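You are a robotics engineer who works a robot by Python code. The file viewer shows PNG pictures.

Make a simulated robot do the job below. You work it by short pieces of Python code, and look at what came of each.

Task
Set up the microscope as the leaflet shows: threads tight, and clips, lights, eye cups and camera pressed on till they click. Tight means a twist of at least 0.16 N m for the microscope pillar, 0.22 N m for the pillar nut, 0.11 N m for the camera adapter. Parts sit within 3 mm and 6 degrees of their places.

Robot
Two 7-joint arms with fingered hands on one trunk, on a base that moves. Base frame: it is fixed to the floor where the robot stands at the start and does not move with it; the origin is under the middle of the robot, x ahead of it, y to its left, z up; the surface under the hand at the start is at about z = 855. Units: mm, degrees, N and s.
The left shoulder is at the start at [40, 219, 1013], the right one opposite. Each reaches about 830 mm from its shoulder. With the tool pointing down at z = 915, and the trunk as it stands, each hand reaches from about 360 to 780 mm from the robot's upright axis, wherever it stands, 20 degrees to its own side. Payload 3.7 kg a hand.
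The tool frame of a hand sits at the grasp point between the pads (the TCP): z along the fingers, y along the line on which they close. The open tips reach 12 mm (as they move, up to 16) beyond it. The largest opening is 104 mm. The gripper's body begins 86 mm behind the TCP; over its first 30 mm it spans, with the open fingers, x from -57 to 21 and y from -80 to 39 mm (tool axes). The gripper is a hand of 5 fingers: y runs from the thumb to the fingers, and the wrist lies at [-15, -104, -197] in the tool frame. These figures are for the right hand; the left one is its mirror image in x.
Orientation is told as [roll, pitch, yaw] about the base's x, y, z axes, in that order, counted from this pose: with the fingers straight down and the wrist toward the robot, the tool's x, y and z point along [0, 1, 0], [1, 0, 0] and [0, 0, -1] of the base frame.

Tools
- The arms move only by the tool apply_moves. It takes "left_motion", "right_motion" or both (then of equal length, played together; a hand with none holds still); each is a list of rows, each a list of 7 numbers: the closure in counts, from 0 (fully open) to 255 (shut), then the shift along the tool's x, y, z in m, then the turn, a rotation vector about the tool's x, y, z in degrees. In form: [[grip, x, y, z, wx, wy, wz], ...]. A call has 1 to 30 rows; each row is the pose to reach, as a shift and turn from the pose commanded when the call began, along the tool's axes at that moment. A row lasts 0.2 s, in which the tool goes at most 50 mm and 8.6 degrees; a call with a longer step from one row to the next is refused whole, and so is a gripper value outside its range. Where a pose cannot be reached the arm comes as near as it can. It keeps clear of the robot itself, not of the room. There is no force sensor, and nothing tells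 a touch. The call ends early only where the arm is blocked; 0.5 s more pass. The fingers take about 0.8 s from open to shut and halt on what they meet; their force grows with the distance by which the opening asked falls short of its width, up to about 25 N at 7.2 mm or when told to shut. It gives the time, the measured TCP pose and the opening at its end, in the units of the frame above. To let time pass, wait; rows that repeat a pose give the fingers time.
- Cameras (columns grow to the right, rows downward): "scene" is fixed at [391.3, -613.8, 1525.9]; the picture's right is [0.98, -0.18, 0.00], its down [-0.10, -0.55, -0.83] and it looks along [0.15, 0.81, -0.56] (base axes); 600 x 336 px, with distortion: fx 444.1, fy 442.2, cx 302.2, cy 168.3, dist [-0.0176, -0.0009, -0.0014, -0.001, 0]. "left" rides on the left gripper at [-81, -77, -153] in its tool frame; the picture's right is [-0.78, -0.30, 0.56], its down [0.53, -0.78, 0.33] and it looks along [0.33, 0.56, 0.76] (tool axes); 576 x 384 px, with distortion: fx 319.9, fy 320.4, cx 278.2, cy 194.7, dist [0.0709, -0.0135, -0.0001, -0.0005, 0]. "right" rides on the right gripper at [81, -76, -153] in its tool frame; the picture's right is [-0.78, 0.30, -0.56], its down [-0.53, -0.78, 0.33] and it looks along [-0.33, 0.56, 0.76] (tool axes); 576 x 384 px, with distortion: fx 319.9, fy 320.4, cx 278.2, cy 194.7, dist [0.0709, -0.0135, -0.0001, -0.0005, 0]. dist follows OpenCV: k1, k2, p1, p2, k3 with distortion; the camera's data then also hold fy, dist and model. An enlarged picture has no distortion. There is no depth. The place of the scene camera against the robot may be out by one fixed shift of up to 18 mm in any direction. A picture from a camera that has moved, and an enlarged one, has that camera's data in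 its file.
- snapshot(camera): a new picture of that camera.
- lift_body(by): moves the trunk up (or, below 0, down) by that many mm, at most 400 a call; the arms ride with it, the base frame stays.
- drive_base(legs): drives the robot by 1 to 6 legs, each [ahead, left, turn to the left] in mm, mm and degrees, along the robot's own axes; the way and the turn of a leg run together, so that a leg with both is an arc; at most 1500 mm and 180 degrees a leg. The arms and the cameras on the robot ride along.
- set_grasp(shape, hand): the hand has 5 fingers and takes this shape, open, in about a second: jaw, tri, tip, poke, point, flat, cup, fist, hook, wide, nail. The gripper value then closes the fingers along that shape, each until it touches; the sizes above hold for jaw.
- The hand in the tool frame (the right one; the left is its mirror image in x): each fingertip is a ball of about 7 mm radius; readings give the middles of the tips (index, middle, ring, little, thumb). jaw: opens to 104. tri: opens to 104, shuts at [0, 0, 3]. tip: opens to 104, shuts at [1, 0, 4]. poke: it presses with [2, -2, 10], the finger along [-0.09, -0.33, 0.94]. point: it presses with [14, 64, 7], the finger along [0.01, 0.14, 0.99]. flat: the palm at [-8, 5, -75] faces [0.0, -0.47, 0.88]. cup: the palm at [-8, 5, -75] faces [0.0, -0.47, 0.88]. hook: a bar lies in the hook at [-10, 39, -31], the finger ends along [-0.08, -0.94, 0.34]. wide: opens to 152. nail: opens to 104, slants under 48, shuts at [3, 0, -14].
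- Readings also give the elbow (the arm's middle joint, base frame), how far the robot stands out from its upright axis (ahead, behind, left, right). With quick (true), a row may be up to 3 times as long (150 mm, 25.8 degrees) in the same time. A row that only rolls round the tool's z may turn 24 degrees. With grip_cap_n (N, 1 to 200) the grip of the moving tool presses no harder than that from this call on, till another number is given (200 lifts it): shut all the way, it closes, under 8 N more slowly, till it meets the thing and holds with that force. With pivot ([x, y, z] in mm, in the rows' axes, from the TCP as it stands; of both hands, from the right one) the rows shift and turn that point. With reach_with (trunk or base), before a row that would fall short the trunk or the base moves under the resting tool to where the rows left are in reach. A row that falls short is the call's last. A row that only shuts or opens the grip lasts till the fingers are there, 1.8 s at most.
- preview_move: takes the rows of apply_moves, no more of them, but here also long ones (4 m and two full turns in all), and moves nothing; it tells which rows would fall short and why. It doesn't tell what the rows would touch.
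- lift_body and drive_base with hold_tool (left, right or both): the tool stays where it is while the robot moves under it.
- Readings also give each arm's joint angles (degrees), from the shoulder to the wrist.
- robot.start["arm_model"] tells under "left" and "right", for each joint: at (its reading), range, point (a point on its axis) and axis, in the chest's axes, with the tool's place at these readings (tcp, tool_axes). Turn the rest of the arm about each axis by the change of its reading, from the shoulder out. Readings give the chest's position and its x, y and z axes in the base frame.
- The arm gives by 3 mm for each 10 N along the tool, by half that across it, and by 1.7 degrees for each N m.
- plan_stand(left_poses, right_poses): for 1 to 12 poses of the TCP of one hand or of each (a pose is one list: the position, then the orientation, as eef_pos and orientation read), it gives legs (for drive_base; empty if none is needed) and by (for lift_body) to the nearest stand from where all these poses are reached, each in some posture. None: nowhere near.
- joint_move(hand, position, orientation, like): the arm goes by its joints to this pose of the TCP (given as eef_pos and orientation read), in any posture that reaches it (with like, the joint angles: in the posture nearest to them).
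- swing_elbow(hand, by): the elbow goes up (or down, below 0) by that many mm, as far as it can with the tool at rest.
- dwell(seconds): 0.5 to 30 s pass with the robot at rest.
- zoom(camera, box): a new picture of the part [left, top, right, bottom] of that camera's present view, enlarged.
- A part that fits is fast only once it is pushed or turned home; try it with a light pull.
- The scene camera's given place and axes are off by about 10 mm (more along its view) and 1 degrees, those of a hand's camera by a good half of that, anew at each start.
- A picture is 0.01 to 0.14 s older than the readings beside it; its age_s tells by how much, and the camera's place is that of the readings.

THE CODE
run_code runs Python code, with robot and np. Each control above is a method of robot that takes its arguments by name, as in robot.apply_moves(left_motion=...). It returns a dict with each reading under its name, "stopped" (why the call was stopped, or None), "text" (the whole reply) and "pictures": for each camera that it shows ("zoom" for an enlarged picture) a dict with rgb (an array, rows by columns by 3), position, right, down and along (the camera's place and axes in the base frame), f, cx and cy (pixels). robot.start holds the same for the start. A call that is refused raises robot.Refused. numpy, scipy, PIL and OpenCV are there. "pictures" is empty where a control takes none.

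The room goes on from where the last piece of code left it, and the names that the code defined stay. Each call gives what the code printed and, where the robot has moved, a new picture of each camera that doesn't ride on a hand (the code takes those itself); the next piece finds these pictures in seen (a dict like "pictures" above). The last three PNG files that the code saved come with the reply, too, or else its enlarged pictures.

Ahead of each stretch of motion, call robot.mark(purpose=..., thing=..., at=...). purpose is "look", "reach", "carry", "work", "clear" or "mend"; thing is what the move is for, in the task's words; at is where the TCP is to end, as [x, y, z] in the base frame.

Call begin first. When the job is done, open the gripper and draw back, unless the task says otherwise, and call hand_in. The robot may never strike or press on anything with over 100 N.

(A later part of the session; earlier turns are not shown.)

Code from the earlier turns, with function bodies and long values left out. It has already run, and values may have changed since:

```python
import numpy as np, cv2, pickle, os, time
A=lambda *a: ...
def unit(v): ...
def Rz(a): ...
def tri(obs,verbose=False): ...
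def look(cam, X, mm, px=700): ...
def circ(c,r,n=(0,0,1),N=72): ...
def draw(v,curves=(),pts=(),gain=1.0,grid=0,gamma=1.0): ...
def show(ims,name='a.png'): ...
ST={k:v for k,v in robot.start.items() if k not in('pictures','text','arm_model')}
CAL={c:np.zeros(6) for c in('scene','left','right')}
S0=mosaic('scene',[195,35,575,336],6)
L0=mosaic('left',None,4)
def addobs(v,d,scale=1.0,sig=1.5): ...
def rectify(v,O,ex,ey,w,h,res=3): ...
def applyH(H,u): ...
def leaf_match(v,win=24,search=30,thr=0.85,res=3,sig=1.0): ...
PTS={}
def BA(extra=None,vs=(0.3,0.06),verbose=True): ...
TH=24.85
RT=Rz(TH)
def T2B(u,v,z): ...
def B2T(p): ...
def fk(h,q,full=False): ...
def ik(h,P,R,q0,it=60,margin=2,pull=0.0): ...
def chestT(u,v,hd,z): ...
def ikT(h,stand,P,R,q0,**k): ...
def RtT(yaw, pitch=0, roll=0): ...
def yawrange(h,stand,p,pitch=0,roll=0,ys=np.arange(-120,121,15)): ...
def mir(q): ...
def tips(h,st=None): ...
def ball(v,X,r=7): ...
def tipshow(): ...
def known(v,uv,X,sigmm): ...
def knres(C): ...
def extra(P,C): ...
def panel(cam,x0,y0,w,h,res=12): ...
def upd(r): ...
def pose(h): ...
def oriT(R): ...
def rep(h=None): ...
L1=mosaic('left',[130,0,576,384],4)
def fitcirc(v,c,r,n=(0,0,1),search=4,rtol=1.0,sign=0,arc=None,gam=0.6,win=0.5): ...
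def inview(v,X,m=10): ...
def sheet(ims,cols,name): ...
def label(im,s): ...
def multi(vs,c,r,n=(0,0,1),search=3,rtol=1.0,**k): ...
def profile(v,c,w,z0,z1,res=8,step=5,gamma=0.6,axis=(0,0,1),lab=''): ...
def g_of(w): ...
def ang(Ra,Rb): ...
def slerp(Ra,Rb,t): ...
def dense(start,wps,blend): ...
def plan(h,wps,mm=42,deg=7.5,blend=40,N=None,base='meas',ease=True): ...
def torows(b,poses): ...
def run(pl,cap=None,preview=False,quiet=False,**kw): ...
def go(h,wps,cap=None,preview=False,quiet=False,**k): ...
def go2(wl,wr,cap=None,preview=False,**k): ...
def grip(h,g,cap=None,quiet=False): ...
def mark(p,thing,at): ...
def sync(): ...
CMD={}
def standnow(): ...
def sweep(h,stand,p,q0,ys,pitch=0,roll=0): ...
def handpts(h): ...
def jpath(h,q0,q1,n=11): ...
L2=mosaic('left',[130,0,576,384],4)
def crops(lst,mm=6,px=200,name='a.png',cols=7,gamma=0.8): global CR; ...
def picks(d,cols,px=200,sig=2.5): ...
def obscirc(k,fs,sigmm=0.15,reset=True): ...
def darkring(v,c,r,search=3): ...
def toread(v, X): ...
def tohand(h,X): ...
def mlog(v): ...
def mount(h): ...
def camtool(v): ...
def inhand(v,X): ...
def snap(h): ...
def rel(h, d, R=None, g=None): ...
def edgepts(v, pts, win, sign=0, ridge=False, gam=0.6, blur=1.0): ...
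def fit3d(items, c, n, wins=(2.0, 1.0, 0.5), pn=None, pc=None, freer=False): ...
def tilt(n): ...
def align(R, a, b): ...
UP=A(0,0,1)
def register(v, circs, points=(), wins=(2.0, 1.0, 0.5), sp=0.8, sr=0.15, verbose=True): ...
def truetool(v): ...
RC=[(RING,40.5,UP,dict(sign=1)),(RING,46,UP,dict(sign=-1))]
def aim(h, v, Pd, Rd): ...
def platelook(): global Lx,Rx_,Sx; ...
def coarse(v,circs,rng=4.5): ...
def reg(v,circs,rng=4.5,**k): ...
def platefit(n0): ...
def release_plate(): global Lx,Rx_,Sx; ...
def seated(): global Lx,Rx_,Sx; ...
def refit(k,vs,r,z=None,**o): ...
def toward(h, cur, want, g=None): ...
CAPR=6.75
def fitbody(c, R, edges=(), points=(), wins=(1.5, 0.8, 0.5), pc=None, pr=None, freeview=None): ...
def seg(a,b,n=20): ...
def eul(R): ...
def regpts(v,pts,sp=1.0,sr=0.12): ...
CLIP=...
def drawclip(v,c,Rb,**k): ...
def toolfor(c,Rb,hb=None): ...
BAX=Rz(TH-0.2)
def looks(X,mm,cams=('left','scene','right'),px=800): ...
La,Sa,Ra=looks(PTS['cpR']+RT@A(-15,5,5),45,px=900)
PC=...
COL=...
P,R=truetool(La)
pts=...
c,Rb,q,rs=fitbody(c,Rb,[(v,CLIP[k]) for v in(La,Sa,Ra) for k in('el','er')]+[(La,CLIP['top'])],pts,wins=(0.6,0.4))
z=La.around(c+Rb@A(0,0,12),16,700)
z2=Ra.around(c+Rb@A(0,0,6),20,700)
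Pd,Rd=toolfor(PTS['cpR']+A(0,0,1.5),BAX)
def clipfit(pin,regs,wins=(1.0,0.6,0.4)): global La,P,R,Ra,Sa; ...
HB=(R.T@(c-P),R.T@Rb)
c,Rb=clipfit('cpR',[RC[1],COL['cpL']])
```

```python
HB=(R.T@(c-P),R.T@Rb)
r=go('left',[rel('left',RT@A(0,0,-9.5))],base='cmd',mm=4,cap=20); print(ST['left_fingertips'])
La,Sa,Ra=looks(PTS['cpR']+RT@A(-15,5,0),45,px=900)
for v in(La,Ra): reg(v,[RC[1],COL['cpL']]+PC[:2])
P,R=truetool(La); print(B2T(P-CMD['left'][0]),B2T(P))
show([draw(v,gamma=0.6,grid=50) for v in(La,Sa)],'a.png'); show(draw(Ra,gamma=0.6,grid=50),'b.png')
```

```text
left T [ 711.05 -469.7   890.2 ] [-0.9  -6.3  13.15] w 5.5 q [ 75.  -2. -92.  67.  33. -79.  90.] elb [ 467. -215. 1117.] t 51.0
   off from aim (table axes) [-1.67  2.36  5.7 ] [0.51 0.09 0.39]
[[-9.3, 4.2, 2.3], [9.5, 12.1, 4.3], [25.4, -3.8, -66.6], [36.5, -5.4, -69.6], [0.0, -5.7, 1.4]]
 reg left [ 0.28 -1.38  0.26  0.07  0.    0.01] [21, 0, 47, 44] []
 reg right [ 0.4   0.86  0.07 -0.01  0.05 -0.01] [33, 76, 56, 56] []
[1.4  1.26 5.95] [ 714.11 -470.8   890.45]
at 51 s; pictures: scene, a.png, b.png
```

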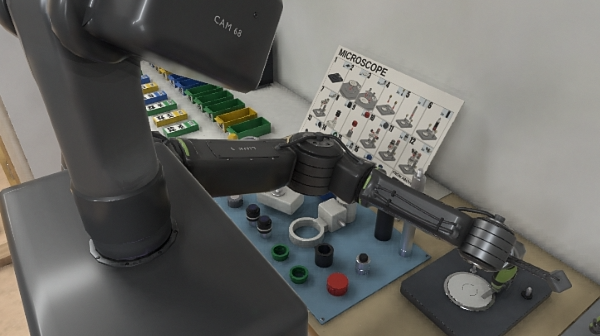

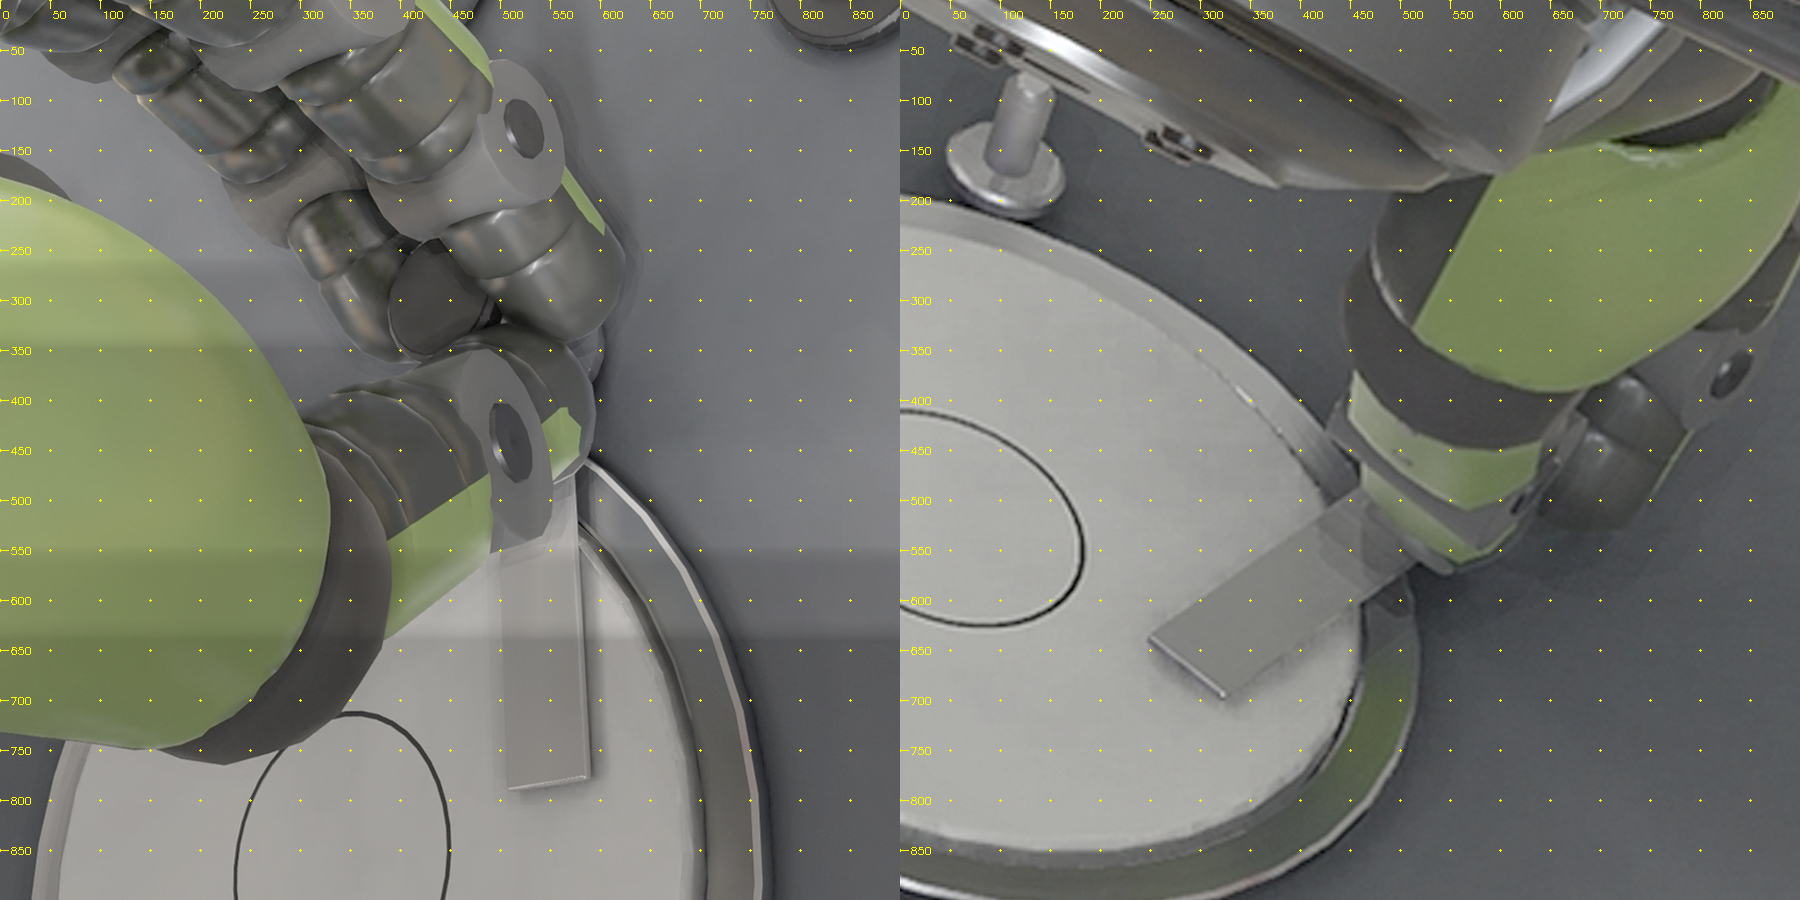

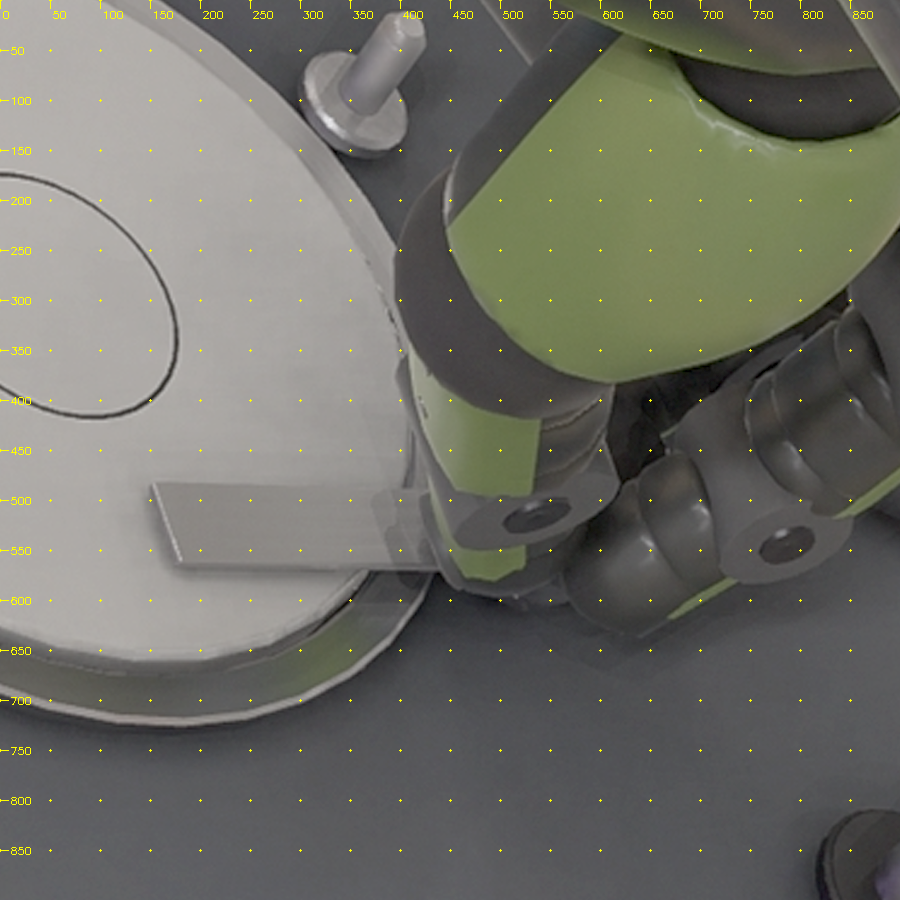

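```python
pts=[(La,(509,789),CLIP['bl']),(La,(588,777),CLIP['br']),(Sa,(248,638),CLIP['bl']),(Sa,(323,695),CLIP['br']),(Ra,(152,483),CLIP['bl']),(Ra,(180,562),CLIP['br'])]
for k,i in(('bl',(0,2,4)),('br',(1,3,5))): print(B2T(tri([pts[j][:2] for j in i],True)-PTS['cpR']))
def onaxis(v,c0,h,r,n=UP,rng=(-4,4),arc=None,sign=0):
    # slide a circle along a known axis; return the offset with the best edge score
    g=cv2.GaussianBlur(((v.img/255.)**0.6).astype('f4'),(0,0),1.0); gx=cv2.Sobel(g,cv2.CV_32F,1,0); gy=cv2.Sobel(g,cv2.CV_32F,0,1); out=[]
    for d in np.arange(rng[0],rng[1],0.05):
        pts=circ(c0+n*(h+d),r,n,120); u=v.proj(pts); t=np.roll(u,-1,0)-np.roll(u,1,0); nn=np.c_[t[:,1],-t[:,0]]; nn/=np.linalg.norm(nn,axis=1,keepdims=True)
        if ((u-u.mean(0))*nn).sum()<0: nn=-nn
        X=u[None,:,0].astype('f4'); Y=u[None,:,1].astype('f4'); D=cv2.remap(gx,X,Y,1)[0]*nn[:,:1]+cv2.remap(gy,X,Y,1)[0]*nn[:,1:]
        m=np.maximum(0,sign*D.mean(-1)) if sign else np.linalg.norm(D,axis=-1)
        if arc is not None:
            w=v.pose()[0]-c0; w=unit(w-n*(w@n)); dd=(pts-pts.mean(0))@w/r; m=m[(dd>arc[0])&(dd<arc[1])]
        out.append((np.sqrt(m).mean(),d))
    return max(out)[1]
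z=La.around(PTS['cpR']+A(0,0,7),14,700)
show(draw(z,[circ(PTS['cpR']+A(0,0,18.5-12),6.1),circ(PTS['cpR']+A(0,0,18.5-10),6.1)],gamma=0.5),'a.png')
print(onaxis(La,PTS['cpR'],18.5-12,6.1))
```

```text
[ 806.93 -137.03  877.57] [0.03, 0.03, 0.06]
[-43.97   5.25  -8.45]
[ 810.46 -145.13  877.81] [0.19, 0.16, 0.04]
[-44.18  -3.59  -8.21]
0.9499999999999824
at 51 s; pictures: a.png
```

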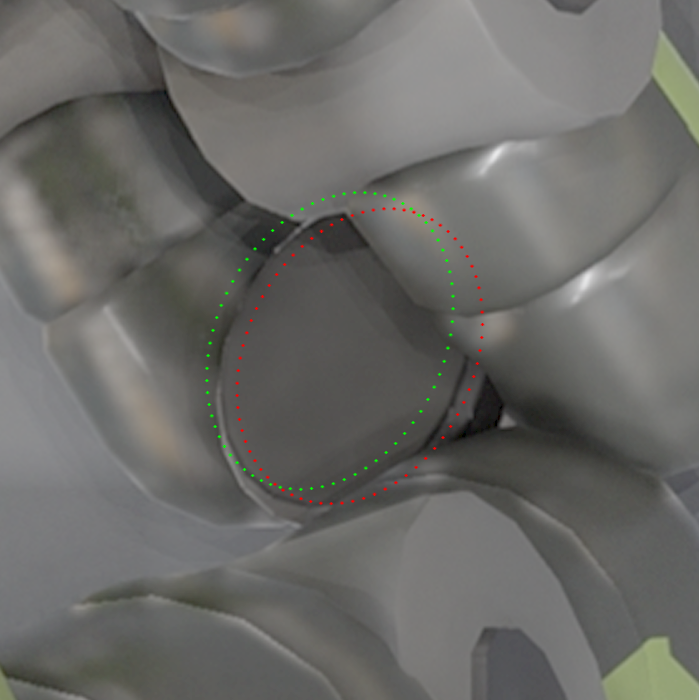

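```python
prev=(La,Sa,Ra)
r=go('left',[rel('left',RT@A(0,0,-3.5))],base='cmd',mm=4); print(ST['left_fingertips'])
def bladetrack(pin,c,Rb,regs):
    global La,Sa,Ra,P,R
    La,Sa,Ra=looks(PTS[pin]+RT@A(-15,5 if pin=='cpR' else -8,0),45,px=900)
    for v in(La,Ra): reg(v,regs,verbose=False)
    P,R=truetool(La); print('tool',B2T(P),'give',B2T(P-CMD['left'][0]))
    return bladefit(pin,c,Rb,(La,Sa,Ra))
def bladefit(pin,c,Rb,vs):
    c,Rb,q,rs=fitbody(c,Rb,[(v,CLIP[k]) for v in vs for k in('el','er','et')]+[(vs[0],CLIP['top'])],wins=(1,0.6,0.4),pc=(0.15,0.15,2),pr=(0.5,0.5,3)); print('fit',B2T(c-PTS[pin]),eul(Rb),q,'cap',onaxis(vs[0],PTS[pin],6.5,6.1))
    ims=[draw(v,[c+CLIP[k]@Rb.T for k in('top','el','er','et')],gamma=0.6) for v in vs]; show(ims[:2],'a.png')
    return c,Rb
c0=PTS['cpR']+A(0,0,-11.1); Rb0=Rz(TH-1.1)
bladefit('cpR',c0,Rb0,prev)
c,Rb=bladetrack('cpR',c0,Rb0,[RC[1],COL['cpL']]+PC[:2])
```

```text
left T [ 710.86 -469.62  890.1 ] [-0.9  -6.6  13.05] w 5.3 q [ 75.  -2. -92.  66.  33. -79.  90.] elb [ 466. -216. 1116.] t 51.7
   off from aim (table axes) [-1.85  2.44  9.1 ] [ 0.58 -0.21  0.29]
[[-8.6, 4.0, 2.8], [9.0, 11.7, 2.6], [25.4, -3.8, -66.6], [36.5, -5.4, -69.6], [0.0, -5.7, 1.4]]
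fit [ -0.14   0.19 -10.98] [ 0.24 -0.24 -0.93] [14, 2, 10, 20, 9, 10, 15, 11, 10, 36] cap 0.9499999999999824
tool [ 713.94 -470.99  890.39] give [1.22 1.07 9.39]
fit [ -0.09   0.09 -11.05] [-0.46 -0.34 -1.13] [16, 2, 10, 19, 9, 10, 16, 2, 10, 38] cap 0.8999999999999826
at 52 s; pictures: scene, a.png
```

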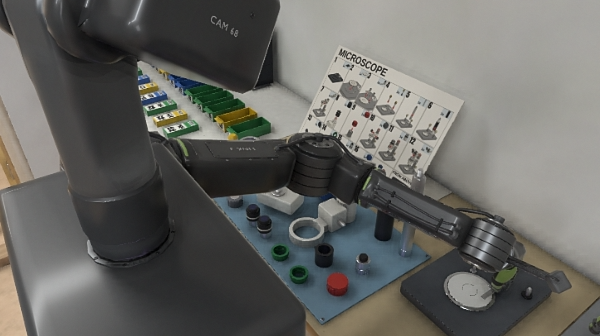

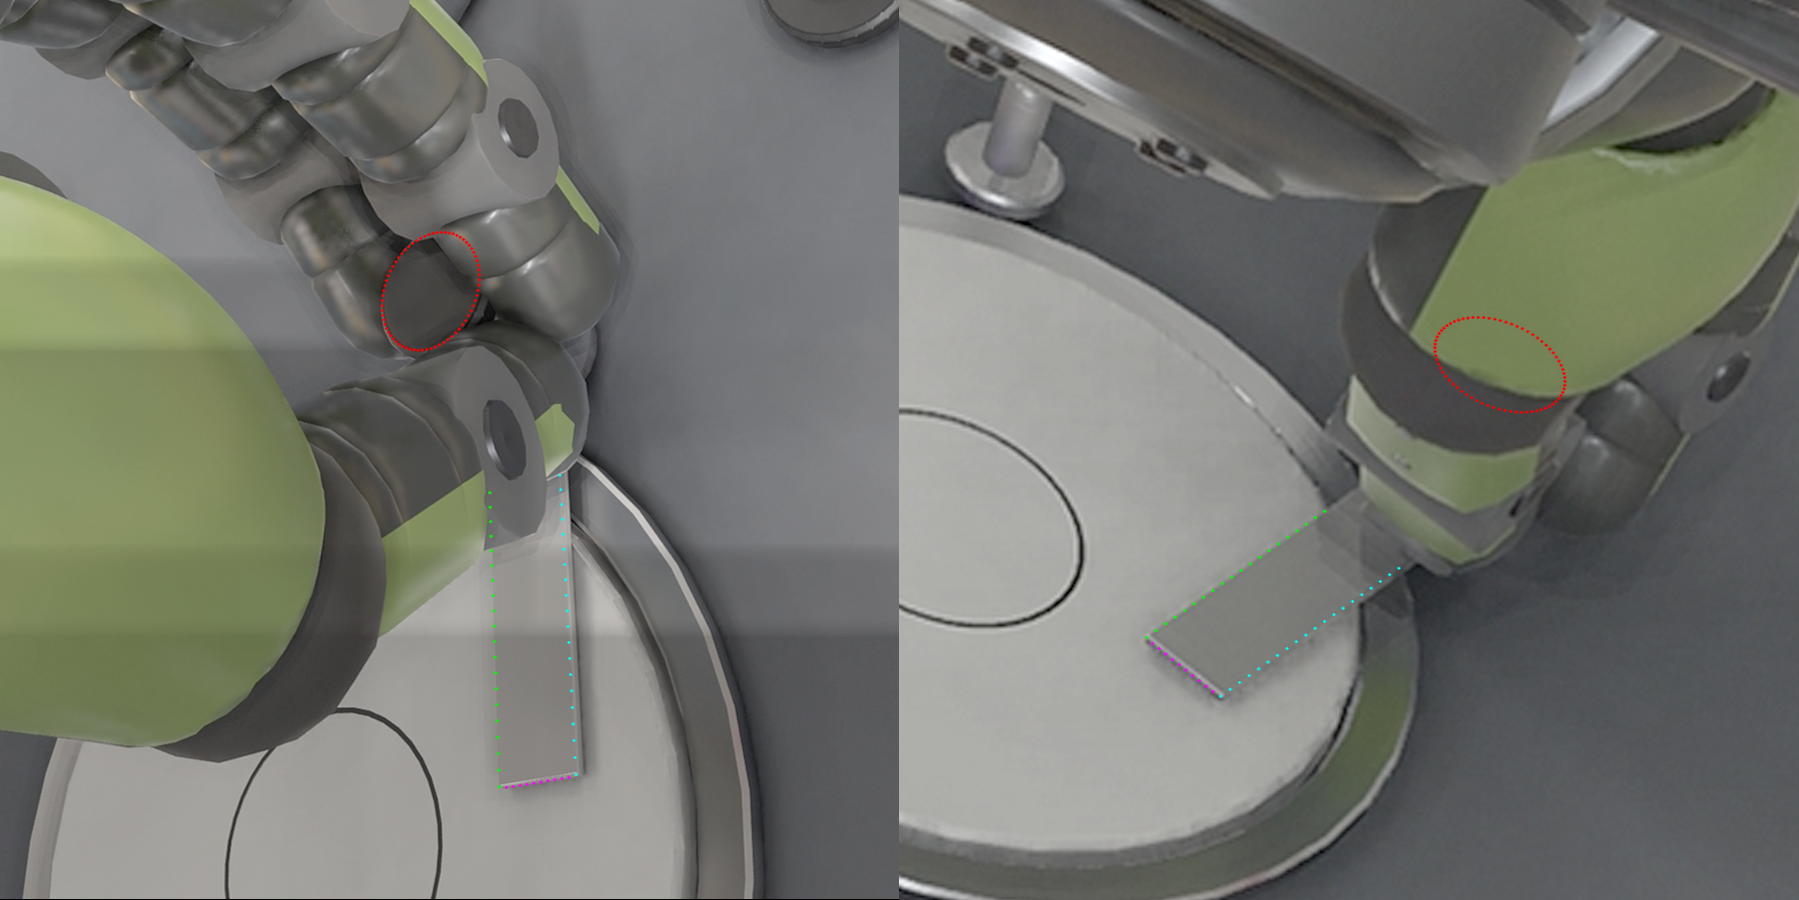

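```python
r=go('left',[rel('left',RT@A(0,0,12.5))],base='cmd',mm=6)
c,Rb=bladetrack('cpR',c0,Rb0,[RC[1],COL['cpL']]+PC[:2])
```

```text
left T [ 710.86 -469.62  890.7 ] [-0.6  -6.1  12.85] w 3.8 q [ 75.  -2. -92.  67.  33. -80.  90.] elb [ 465. -211. 1115.] t 52.6
   off from aim (table axes) [-1.85  2.44 -2.8 ] [0.76 0.35 0.12]
tool [ 713.68 -470.97  891.18] give [ 0.96  1.08 -2.32]
fit [ -0.18   0.13 -11.1 ] [-0.03 -0.07 -0.97] [19, 1, 10, 20, 8, 10, 19, 10, 10, 38] cap 0.8999999999999826
at 53 s; pictures: scene, a.png
```

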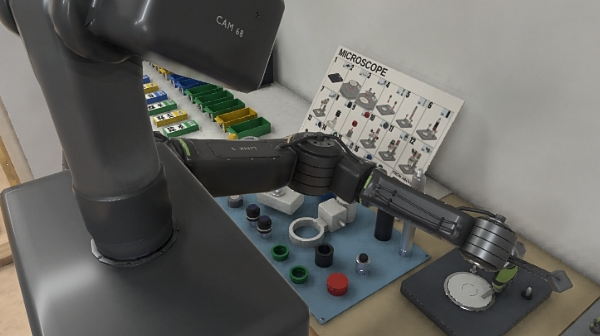

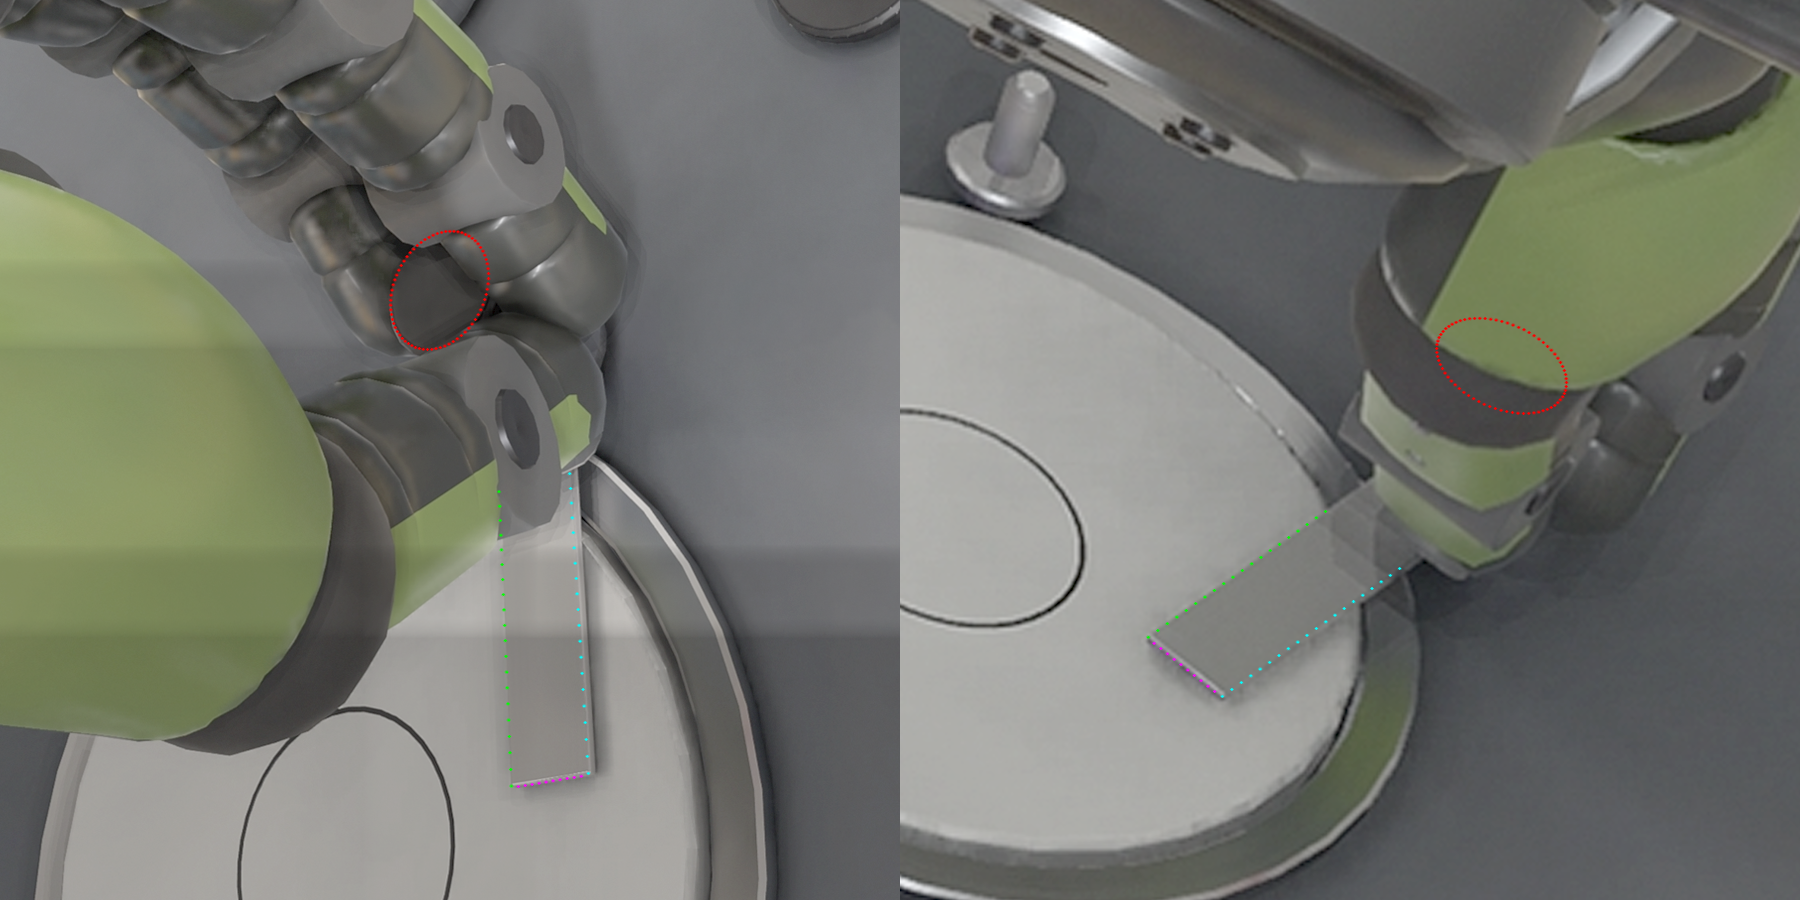

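```python
mark('clear','clip',P+A(0,0,60))
r=grip('left',g_of(24),quiet=True)
C1=PTS['cl1']+A(0,0,1.15)
mark('reach','clip',C1)
wl=[rel('left',(0,0,70)),(T2B(560,-390,1000),RtT(15)),(T2B(555,-130,1015),None),(C1+RT@A(-15,0,100),None),(C1+A(0,0,24),RtT(15))]
r=go('left',wl,base='cmd',blend=50)
c1_,n,dr,q=fit3d([(v,0,6.75,dict(sign=1,arc=(-1,0.0))) for v in(S0,L0,L1,L2)],C1,UP,wins=(1,0.6,0.4),pn=0.01); print(B2T(c1_))
Lx=look('left',C1,25,600); mlog(Lx); f=fitcirc(Lx,c1_,CAPR,search=4,rtol=0.2,sign=1); ih=inhand(Lx,f[0]); print(ih,f[1:],tohand('left',c1_))
Sx=look('scene',PTS['cpR']+RT@A(-20,15,0),60,800)
show([draw(Lx,[circ(f[0],f[1])],gamma=0.6),Sx],'a.png')
```

```text
left T [679.23  92.42 895.8 ] [-0.1   0.3  14.75] w 25.3 q [ 75.  68. -89.  77.  68. -43.  34.] elb [ 291.  102. 1164.] t 59.3
   off from aim (table axes) [-1.67 -3.49 -0.72] [-0.17  0.26 -0.25]
[680.59  96.09 872.53]
[ 3.31  1.73 23.91] (np.float64(6.979141132838944), 0.6444444444444444) [ 3.24  2.38 23.26]
at 59 s; pictures: scene, a.png
```

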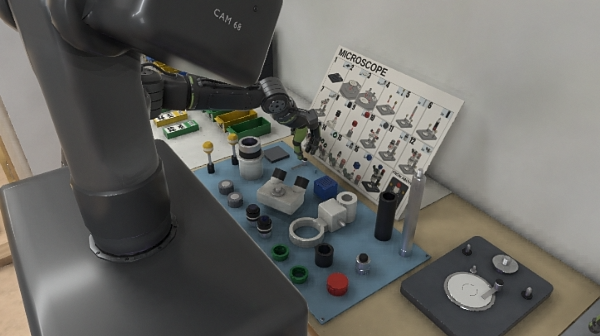

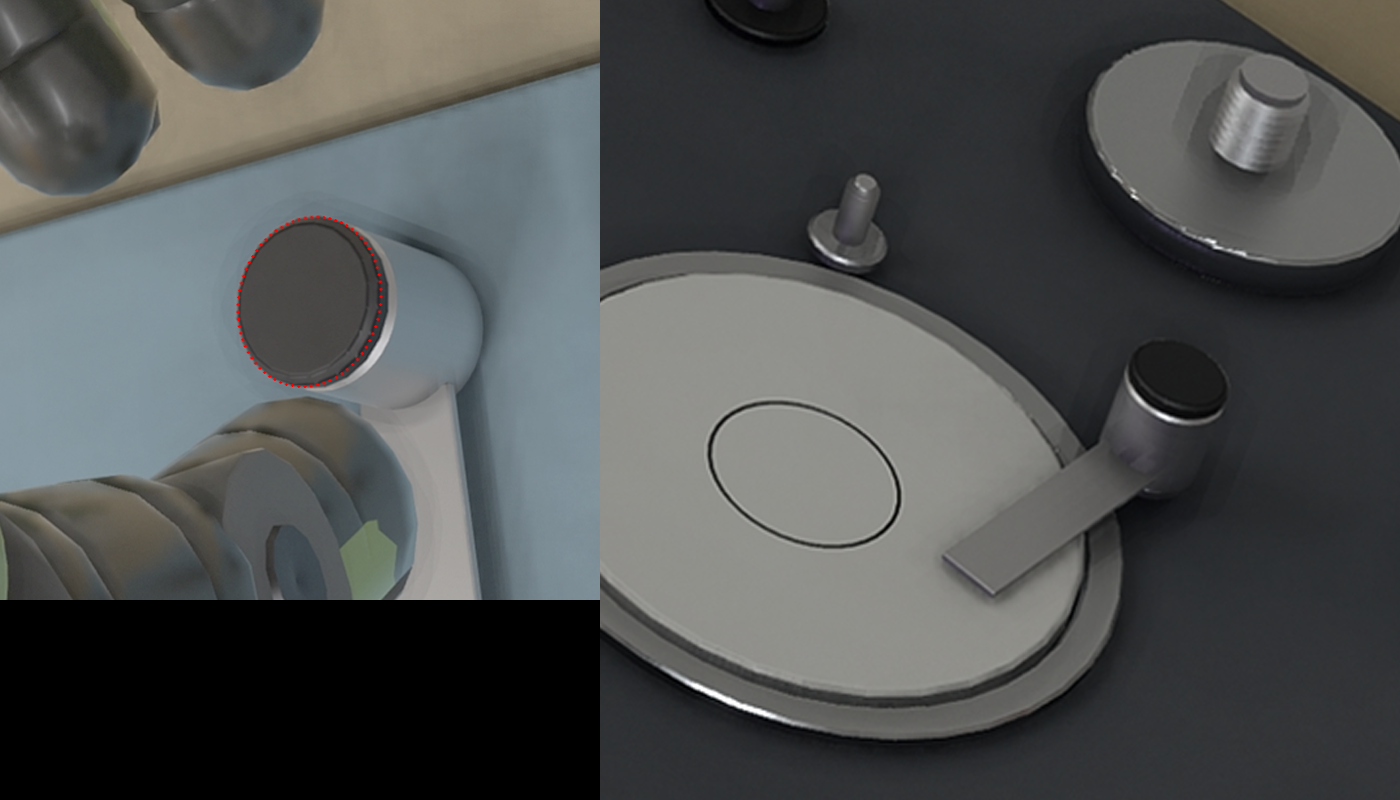

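```python
r=go('left',[toward('left',ih,(-0.5,1.5,0.3))],base='cmd',mm=12,quiet=True)
Lx=look('left',C1,25,600); f=fitcirc(Lx,c1_,CAPR,search=3,rtol=0.2,sign=1); ih=inhand(Lx,f[0]); print(ih,f[1:])
if np.hypot(ih[0]+0.3,ih[1]-1.5)<2.0:
    r=grip('left',255,cap=14)
    mark('carry','clip',PTS['cpL']+A(0,0,7))
    Pd=PTS['cpL']+RT@A(-1,-1,27)
    wl=[rel('left',(0,0,40)),(T2B(655,80,1005),None),(T2B(560,-140,1020),None),(T2B(560,-385,1000),None),(Pd+A(0,0,45),None),(Pd,None)]
    r=go('left',wl[:1],base='cmd',mm=15,quiet=True); print(ST['left_fingertips'],ST['left_grip_width'])
    if ST['left_grip_width']>3:
        r=go('left',wl[1:],base='cmd',blend=50); print(ST['left_fingertips'])
La,Sa,Ra=looks(PTS['cpL']+RT@A(-15,-5,8),45,px=900)
for v in(La,Ra): reg(v,[RC[1],COL['cpL']]+PC[:2])
show([draw(v,pts=[PTS['cpL']],gamma=0.6,grid=50) for v in(La,Sa)],'a.png'); show(draw(Ra,pts=[PTS['cpL']],gamma=0.6,grid=50),'b.png')
```

```text
[-2.5  -0.2  -1.93] (np.float64(6.853617144981213), 0.6333333333333333)
Traceback (most recent call last):
  File "code64", line 13, in <module>
    for v in(La,Ra): reg(v,[RC[1],COL['cpL']]+PC[:2])
                     ~~~^^^^^^^^^^^^^^^^^^^^^^^^^^^^^
cv2.error: OpenCV(4.12.0) /io/opencv/modules/imgproc/src/imgwarp.cpp:1703: error: (-215:Assertion failed) !_map1.empty() in function 'remap'
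at 60 s; pictures: scene, 528_zoom.png, 529_zoom.png, 530_zoom.png
```

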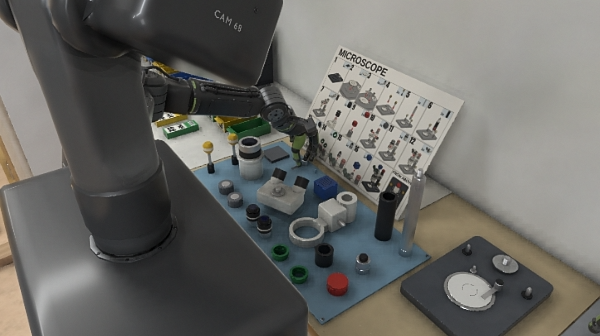

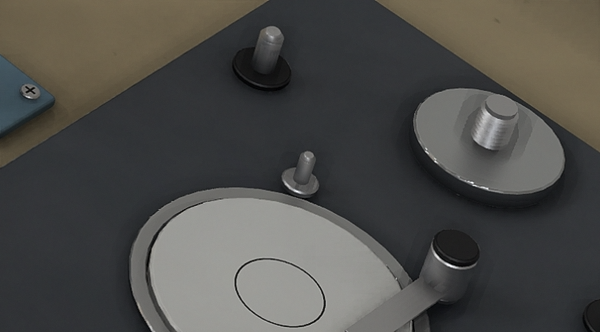

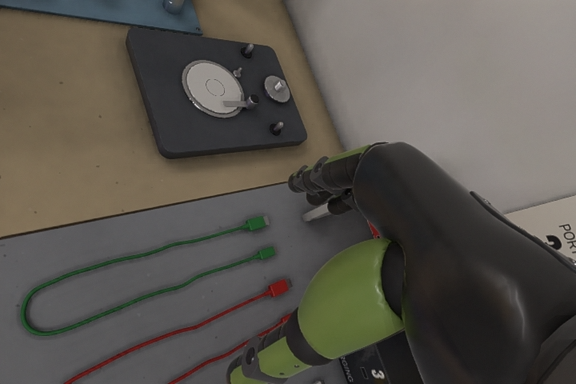

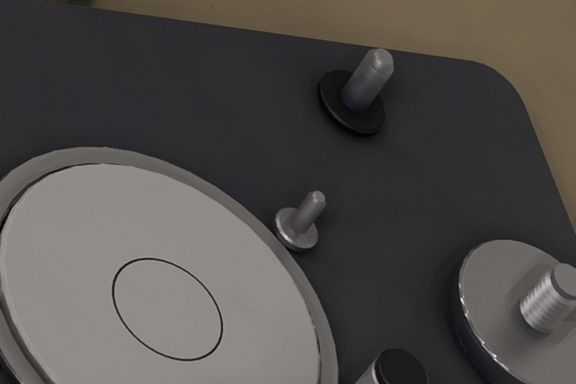

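```python
def onray(v,ih,z):
    # the same picture point, at tool depth z
    mp,mR=mount(v.cam); o=mp+mR@CAL[v.cam][:3]; return o+(ih-o)*(z-o[2])/(ih[2]-o[2])
def fused(v,X,Xz,zc=None):
    ih=inhand(v,X); zs=[ih[2],tohand(v.cam,Xz)[2]]+([zc] if zc is not None else []); return onray(v,ih,np.mean(zs)),np.round(zs,2)
ih2,zs=fused(Lx,f[0],c1_,0.3); print(ih2,zs); rep('left')
def carry_clip():
    global La,Sa,Ra
    r=grip('left',255,cap=14)
    mark('carry','clip',PTS['cpL']+A(0,0,7))
    Pd=PTS['cpL']+RT@A(-1,-1,27)
    wl=[rel('left',(0,0,40)),(T2B(655,80,1005),None),(T2B(560,-140,1020),None),(T2B(560,-385,1000),None),(Pd+A(0,0,45),None),(Pd,None)]
    r=go('left',wl[:1],base='cmd',mm=15,quiet=True); print(ST['left_fingertips'],ST['left_grip_width'])
    if ST['left_grip_width']>3:
        r=go('left',wl[1:],base='cmd',blend=50); print(ST['left_fingertips'])
        La,Sa,Ra=looks(PTS['cpL']+RT@A(-15,-5,8),45,px=900)
        for v in(La,Ra): reg(v,[RC[1],COL['cpL']]+PC[:2])
        show([draw(v,pts=[PTS['cpL']],gamma=0.6,grid=50) for v in(La,Sa)],'a.png'); show(draw(Ra,pts=[PTS['cpL']],gamma=0.6,grid=50),'b.png')
if np.hypot(ih2[0]+0.3,ih2[1]-1.5)<2.0: carry_clip()
```

```text
[-2.13 -0.34 -0.31] [-1.32  0.07  0.3 ]
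left T [678.86  97.1  872.6 ] [-0.2   0.3  14.75] w 25.3 q [ 74.  67. -93.  74.  68. -39.  34.] elb [ 294.  101. 1161.] t 60.0
at 60 s; pictures: none, as the robot has not moved
```

```python
carry_clip()
```

```text
left T [679.    96.93 872.5 ] [-0.1   0.3  14.75] w 7.0 q [ 74.  67. -92.  74.  68. -39.  34.] elb [ 291.   99. 1163.] t 62.1
   tips [[-9.7, 8.7, 3.9], [8.9, 8.6, 2.9], [24.5, -5.6, -62.6], [35.8, -7.0, -69.4], [0.4, -9.8, 1.3]]
[[-9.7, 7.8, 4.3], [8.9, 8.6, 2.9], [26.0, -5.0, -65.0], [37.6, -6.4, -69.1], [0.4, -9.8, 1.3]] 6.5
left T [ 718.33 -418.52  913.8 ] [-0.    0.2  14.95] w 5.7 q [ 82.   6. -95.  71.  48. -78.  87.] elb [ 476. -173. 1156.] t 68.4
   off from aim (table axes) [ 0.46 -2.97  0.85] [-0.05  0.19 -0.05]
[[-8.6, 6.6, 3.3], [10.3, 7.9, 3.6], [25.7, -5.1, -65.7], [37.6, -6.4, -69.1], [1.0, -10.2, 1.6]]
 reg left [ 0.79 -1.42  0.06  0.09  0.07  0.06] [27, 60, 49, 49] []
 reg right [-0.41  0.79 -0.76 -0.06 -0.01 -0.  ] [24, 71, 90, 90] []
at 68 s; pictures: scene, a.png, b.png
```

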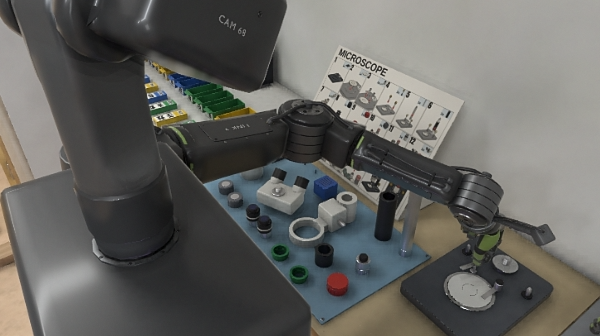

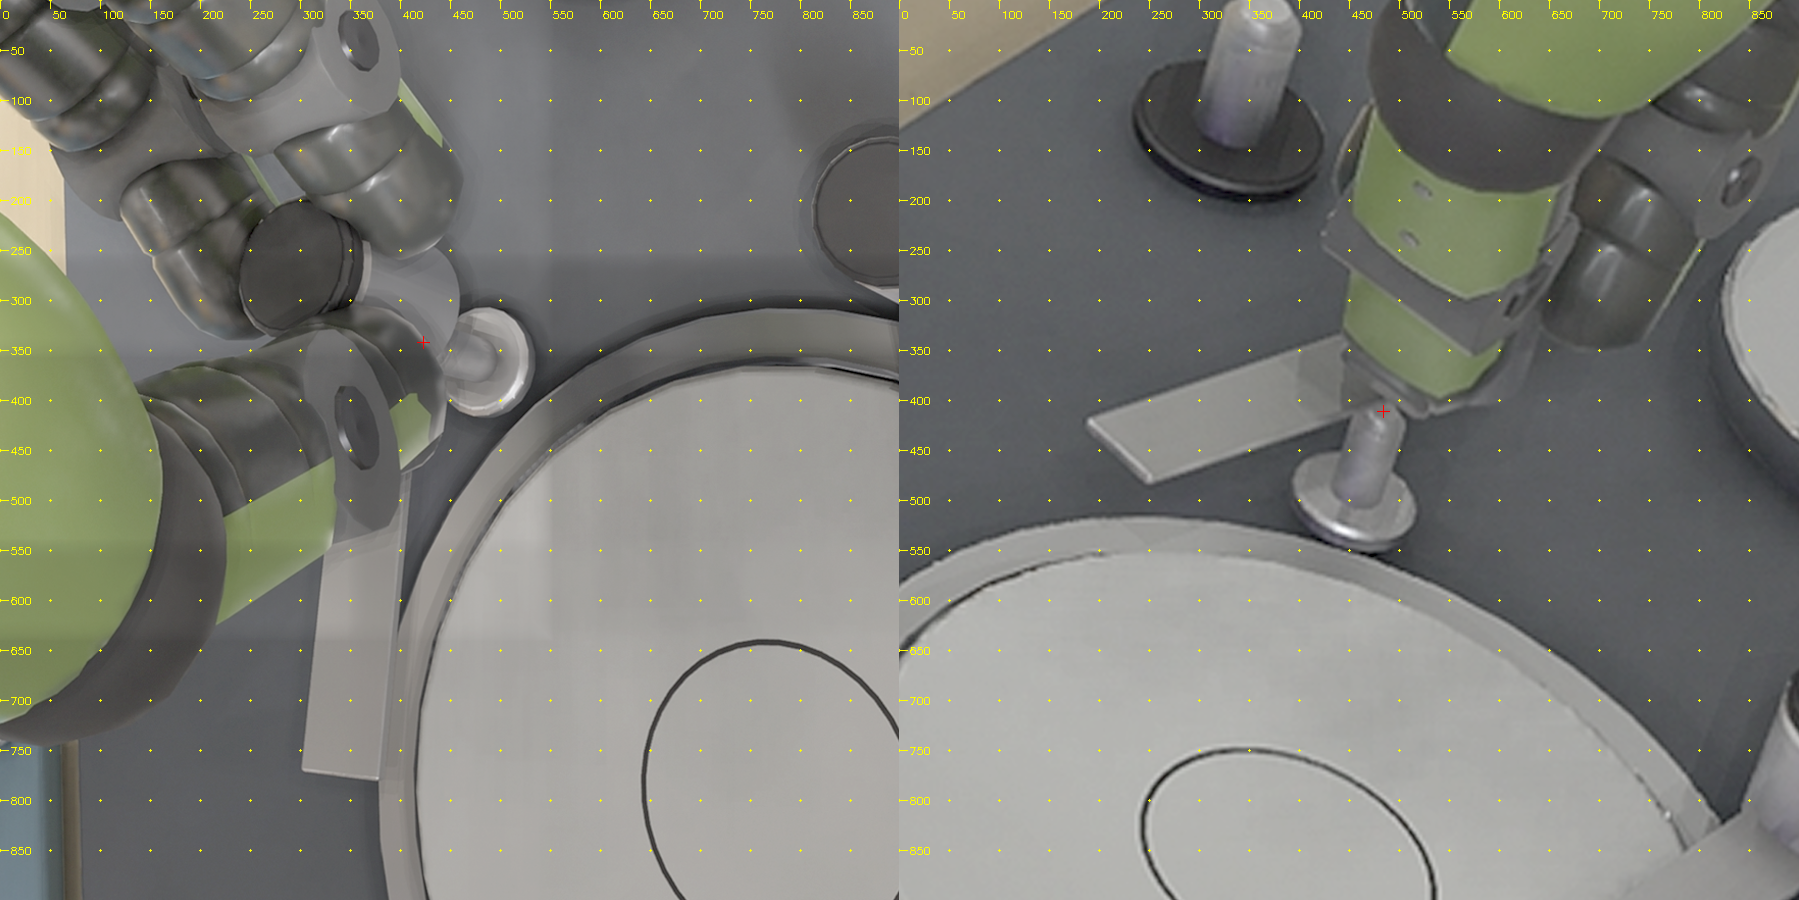

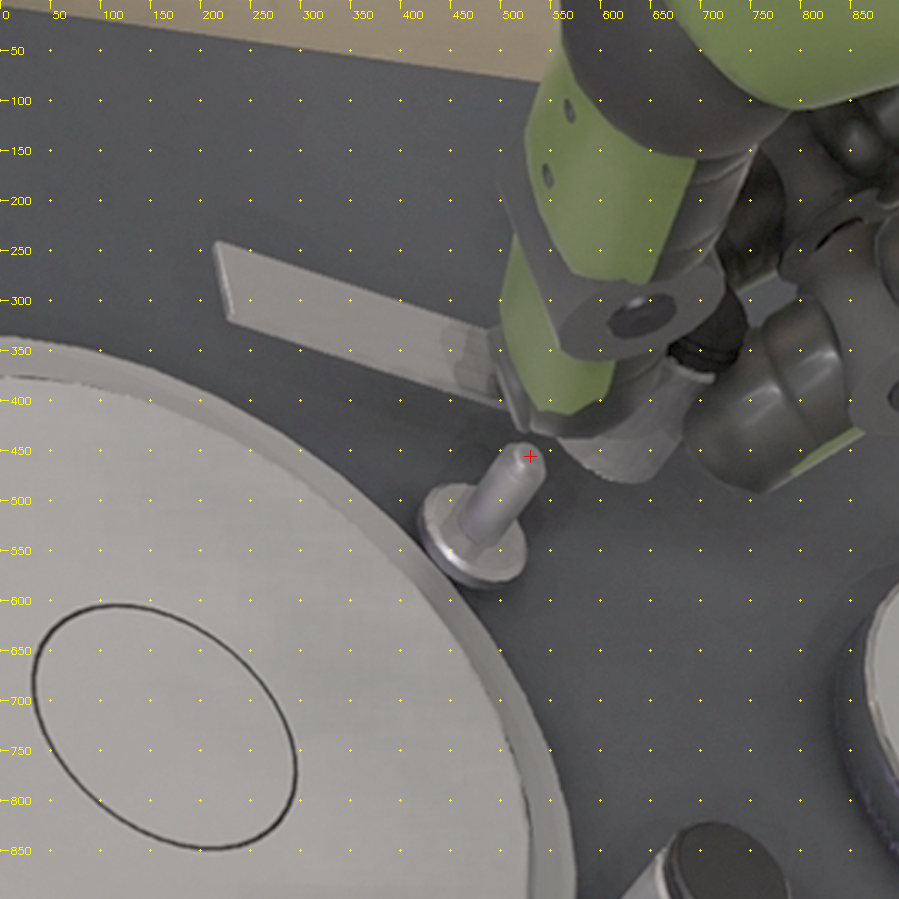

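```python
P,R=truetool(La)
pts=[(La,(302,770),CLIP['bl']),(La,(380,778),CLIP['br']),(Sa,(190,420),CLIP['bl']),(Sa,(251,481),CLIP['br']),(Ra,(217,241),CLIP['bl']),(Ra,(232,317),CLIP['br']),(La,(291,266),(0,0,18.5))]
CLIP['bot']=circ((0,0,0.5),7.0)
def side(v,c,h,s=1):  # picture half of a rim that faces the camera
    return lambda uv: ((uv-v.proj(c))@unit(v.proj(c-A(0,0,5))-v.proj(c)))*s>0.3*np.linalg.norm(uv-v.proj(c),axis=1)
c,Rb,q,rs=fitbody(P+R@A(1,1,17),RT,[(v,CLIP[k]) for v in(La,Sa,Ra) for k in('el','er')]+[(La,CLIP['top'])],pts,wins=(0.6,0.4)); print(B2T(c-PTS['cpL']),eul(Rb),q,rs,R.T@(c-P))
ims=[draw(v.around(c+A(0,0,8),22,600),[c+CLIP[k]@Rb.T for k in('top','el','er','bot','et')],gamma=0.6) for v in(La,Sa,Ra)]; show(ims,'a.png')
HB=(R.T@(c-P),R.T@Rb); Pd,Rd=toolfor(PTS['cpL']+A(0,0,2),BAX); print(B2T(Pd),oriT(Rd))
go('left',[aim('left',La,Pd,Rd),aim('left',La,Pd-A(0,0,18),Rd)],base='cmd',preview=True)
```

```text
[ 1.1  -4.15 12.05] [ -0.63   2.25 -10.76] [13, 15, 16, 4, 11, 6, 45] [ 0.09  0.05  0.03  0.13 -0.   -0.02 -0.07 -0.14  0.03  0.12 -0.14 -0.04 -0.   -0.3 ] [-0.05  0.53 15.79]
[ 717.77 -414.89  903.71] [-0.42 -2.17 25.33]
2 rows: every row is in reach
left fingertips at the last pose, as now bent (base frame): [[835.0, -74.0, 882.0], [821.0, -61.0, 882.0], [798.0, -63.0, 950.0], [789.0, -56.0, 954.0], [816.0, -81.0, 882.0]]
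at 68 s; pictures: scene, a.png
```

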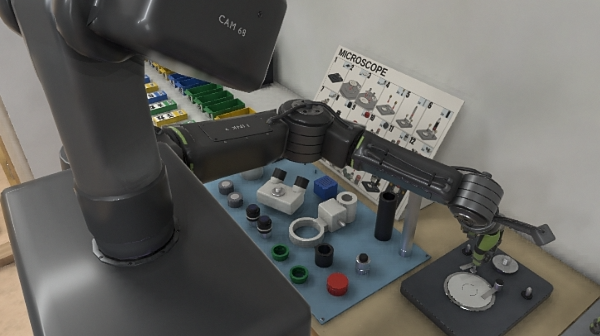

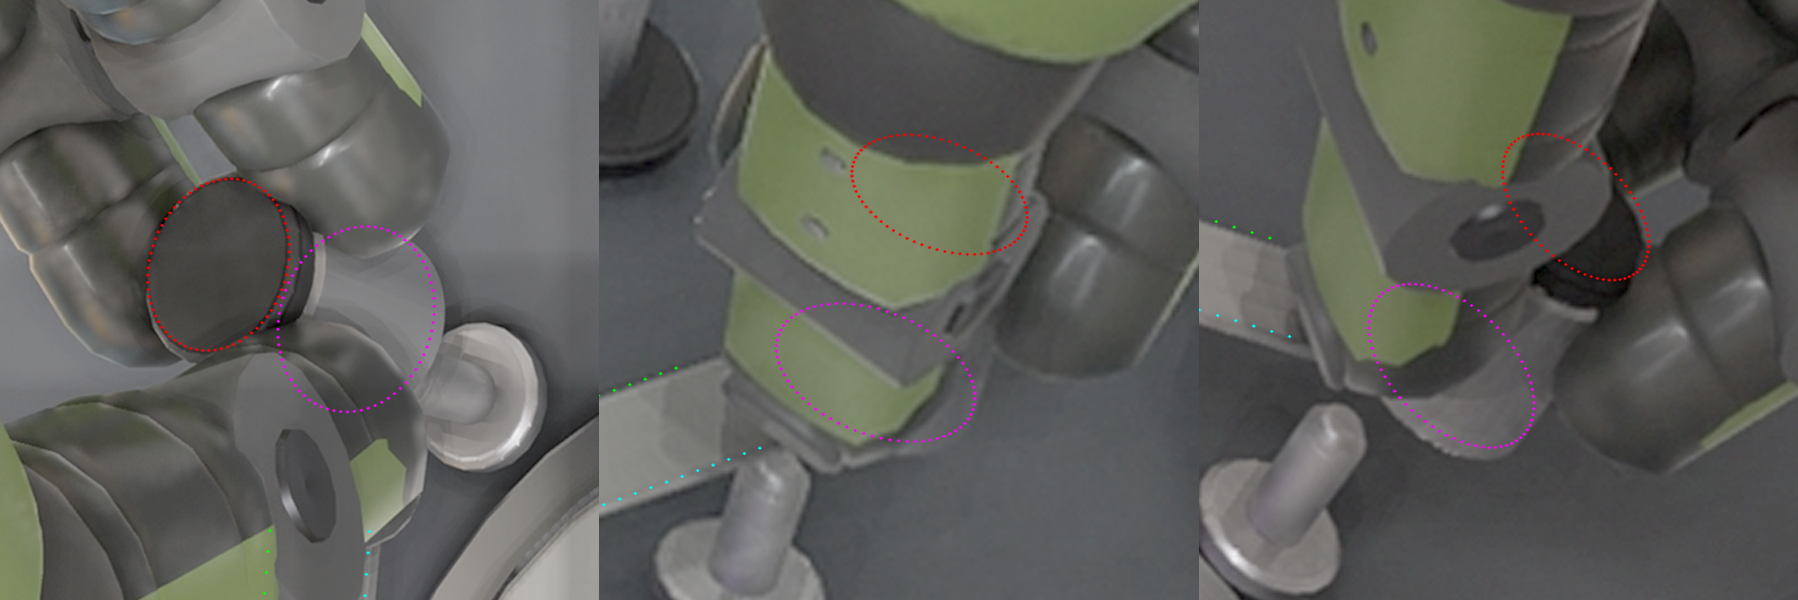

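```python
r=go('left',[aim('left',La,Pd,Rd)],base='cmd',mm=5,deg=5)
CLIP['bot']=circ((0,0,-0.4),7.0)
REG=[RC[1]]+PC[:2]
c,Rb=clipfit('cpL',REG,wins=(1.5,0.8,0.4))
```

```text
left T [ 716.98 -413.82  902.1 ] [-0.5  -1.9  25.75] w 5.7 q [ 81.   3. -96.  68.  44. -84.  98.] elb [ 471. -190. 1142.] t 69.5
   off from aim (table axes) [ 0.82 -2.16 -0.77] [-0.25  0.32  0.2 ]
 reg left [ 0.92 -1.91 -0.21  0.06  0.02 -0.01] [26, 53, 53] []
 reg right [-0.15  0.86 -0.7  -0.05 -0.05 -0.  ] [27, 90, 90] []
by hand [0.63 0.71 0.36] [-0.08  0.23  0.27]
fit [ 0.53  0.78 -0.23] [-0.94  2.09  0.78] [12, 13, 10, 8, 2, 10, 19, 3, 8, 34] in hand [ 0.05  0.45 16.38]
at 70 s; pictures: scene, a.png, b.png
```

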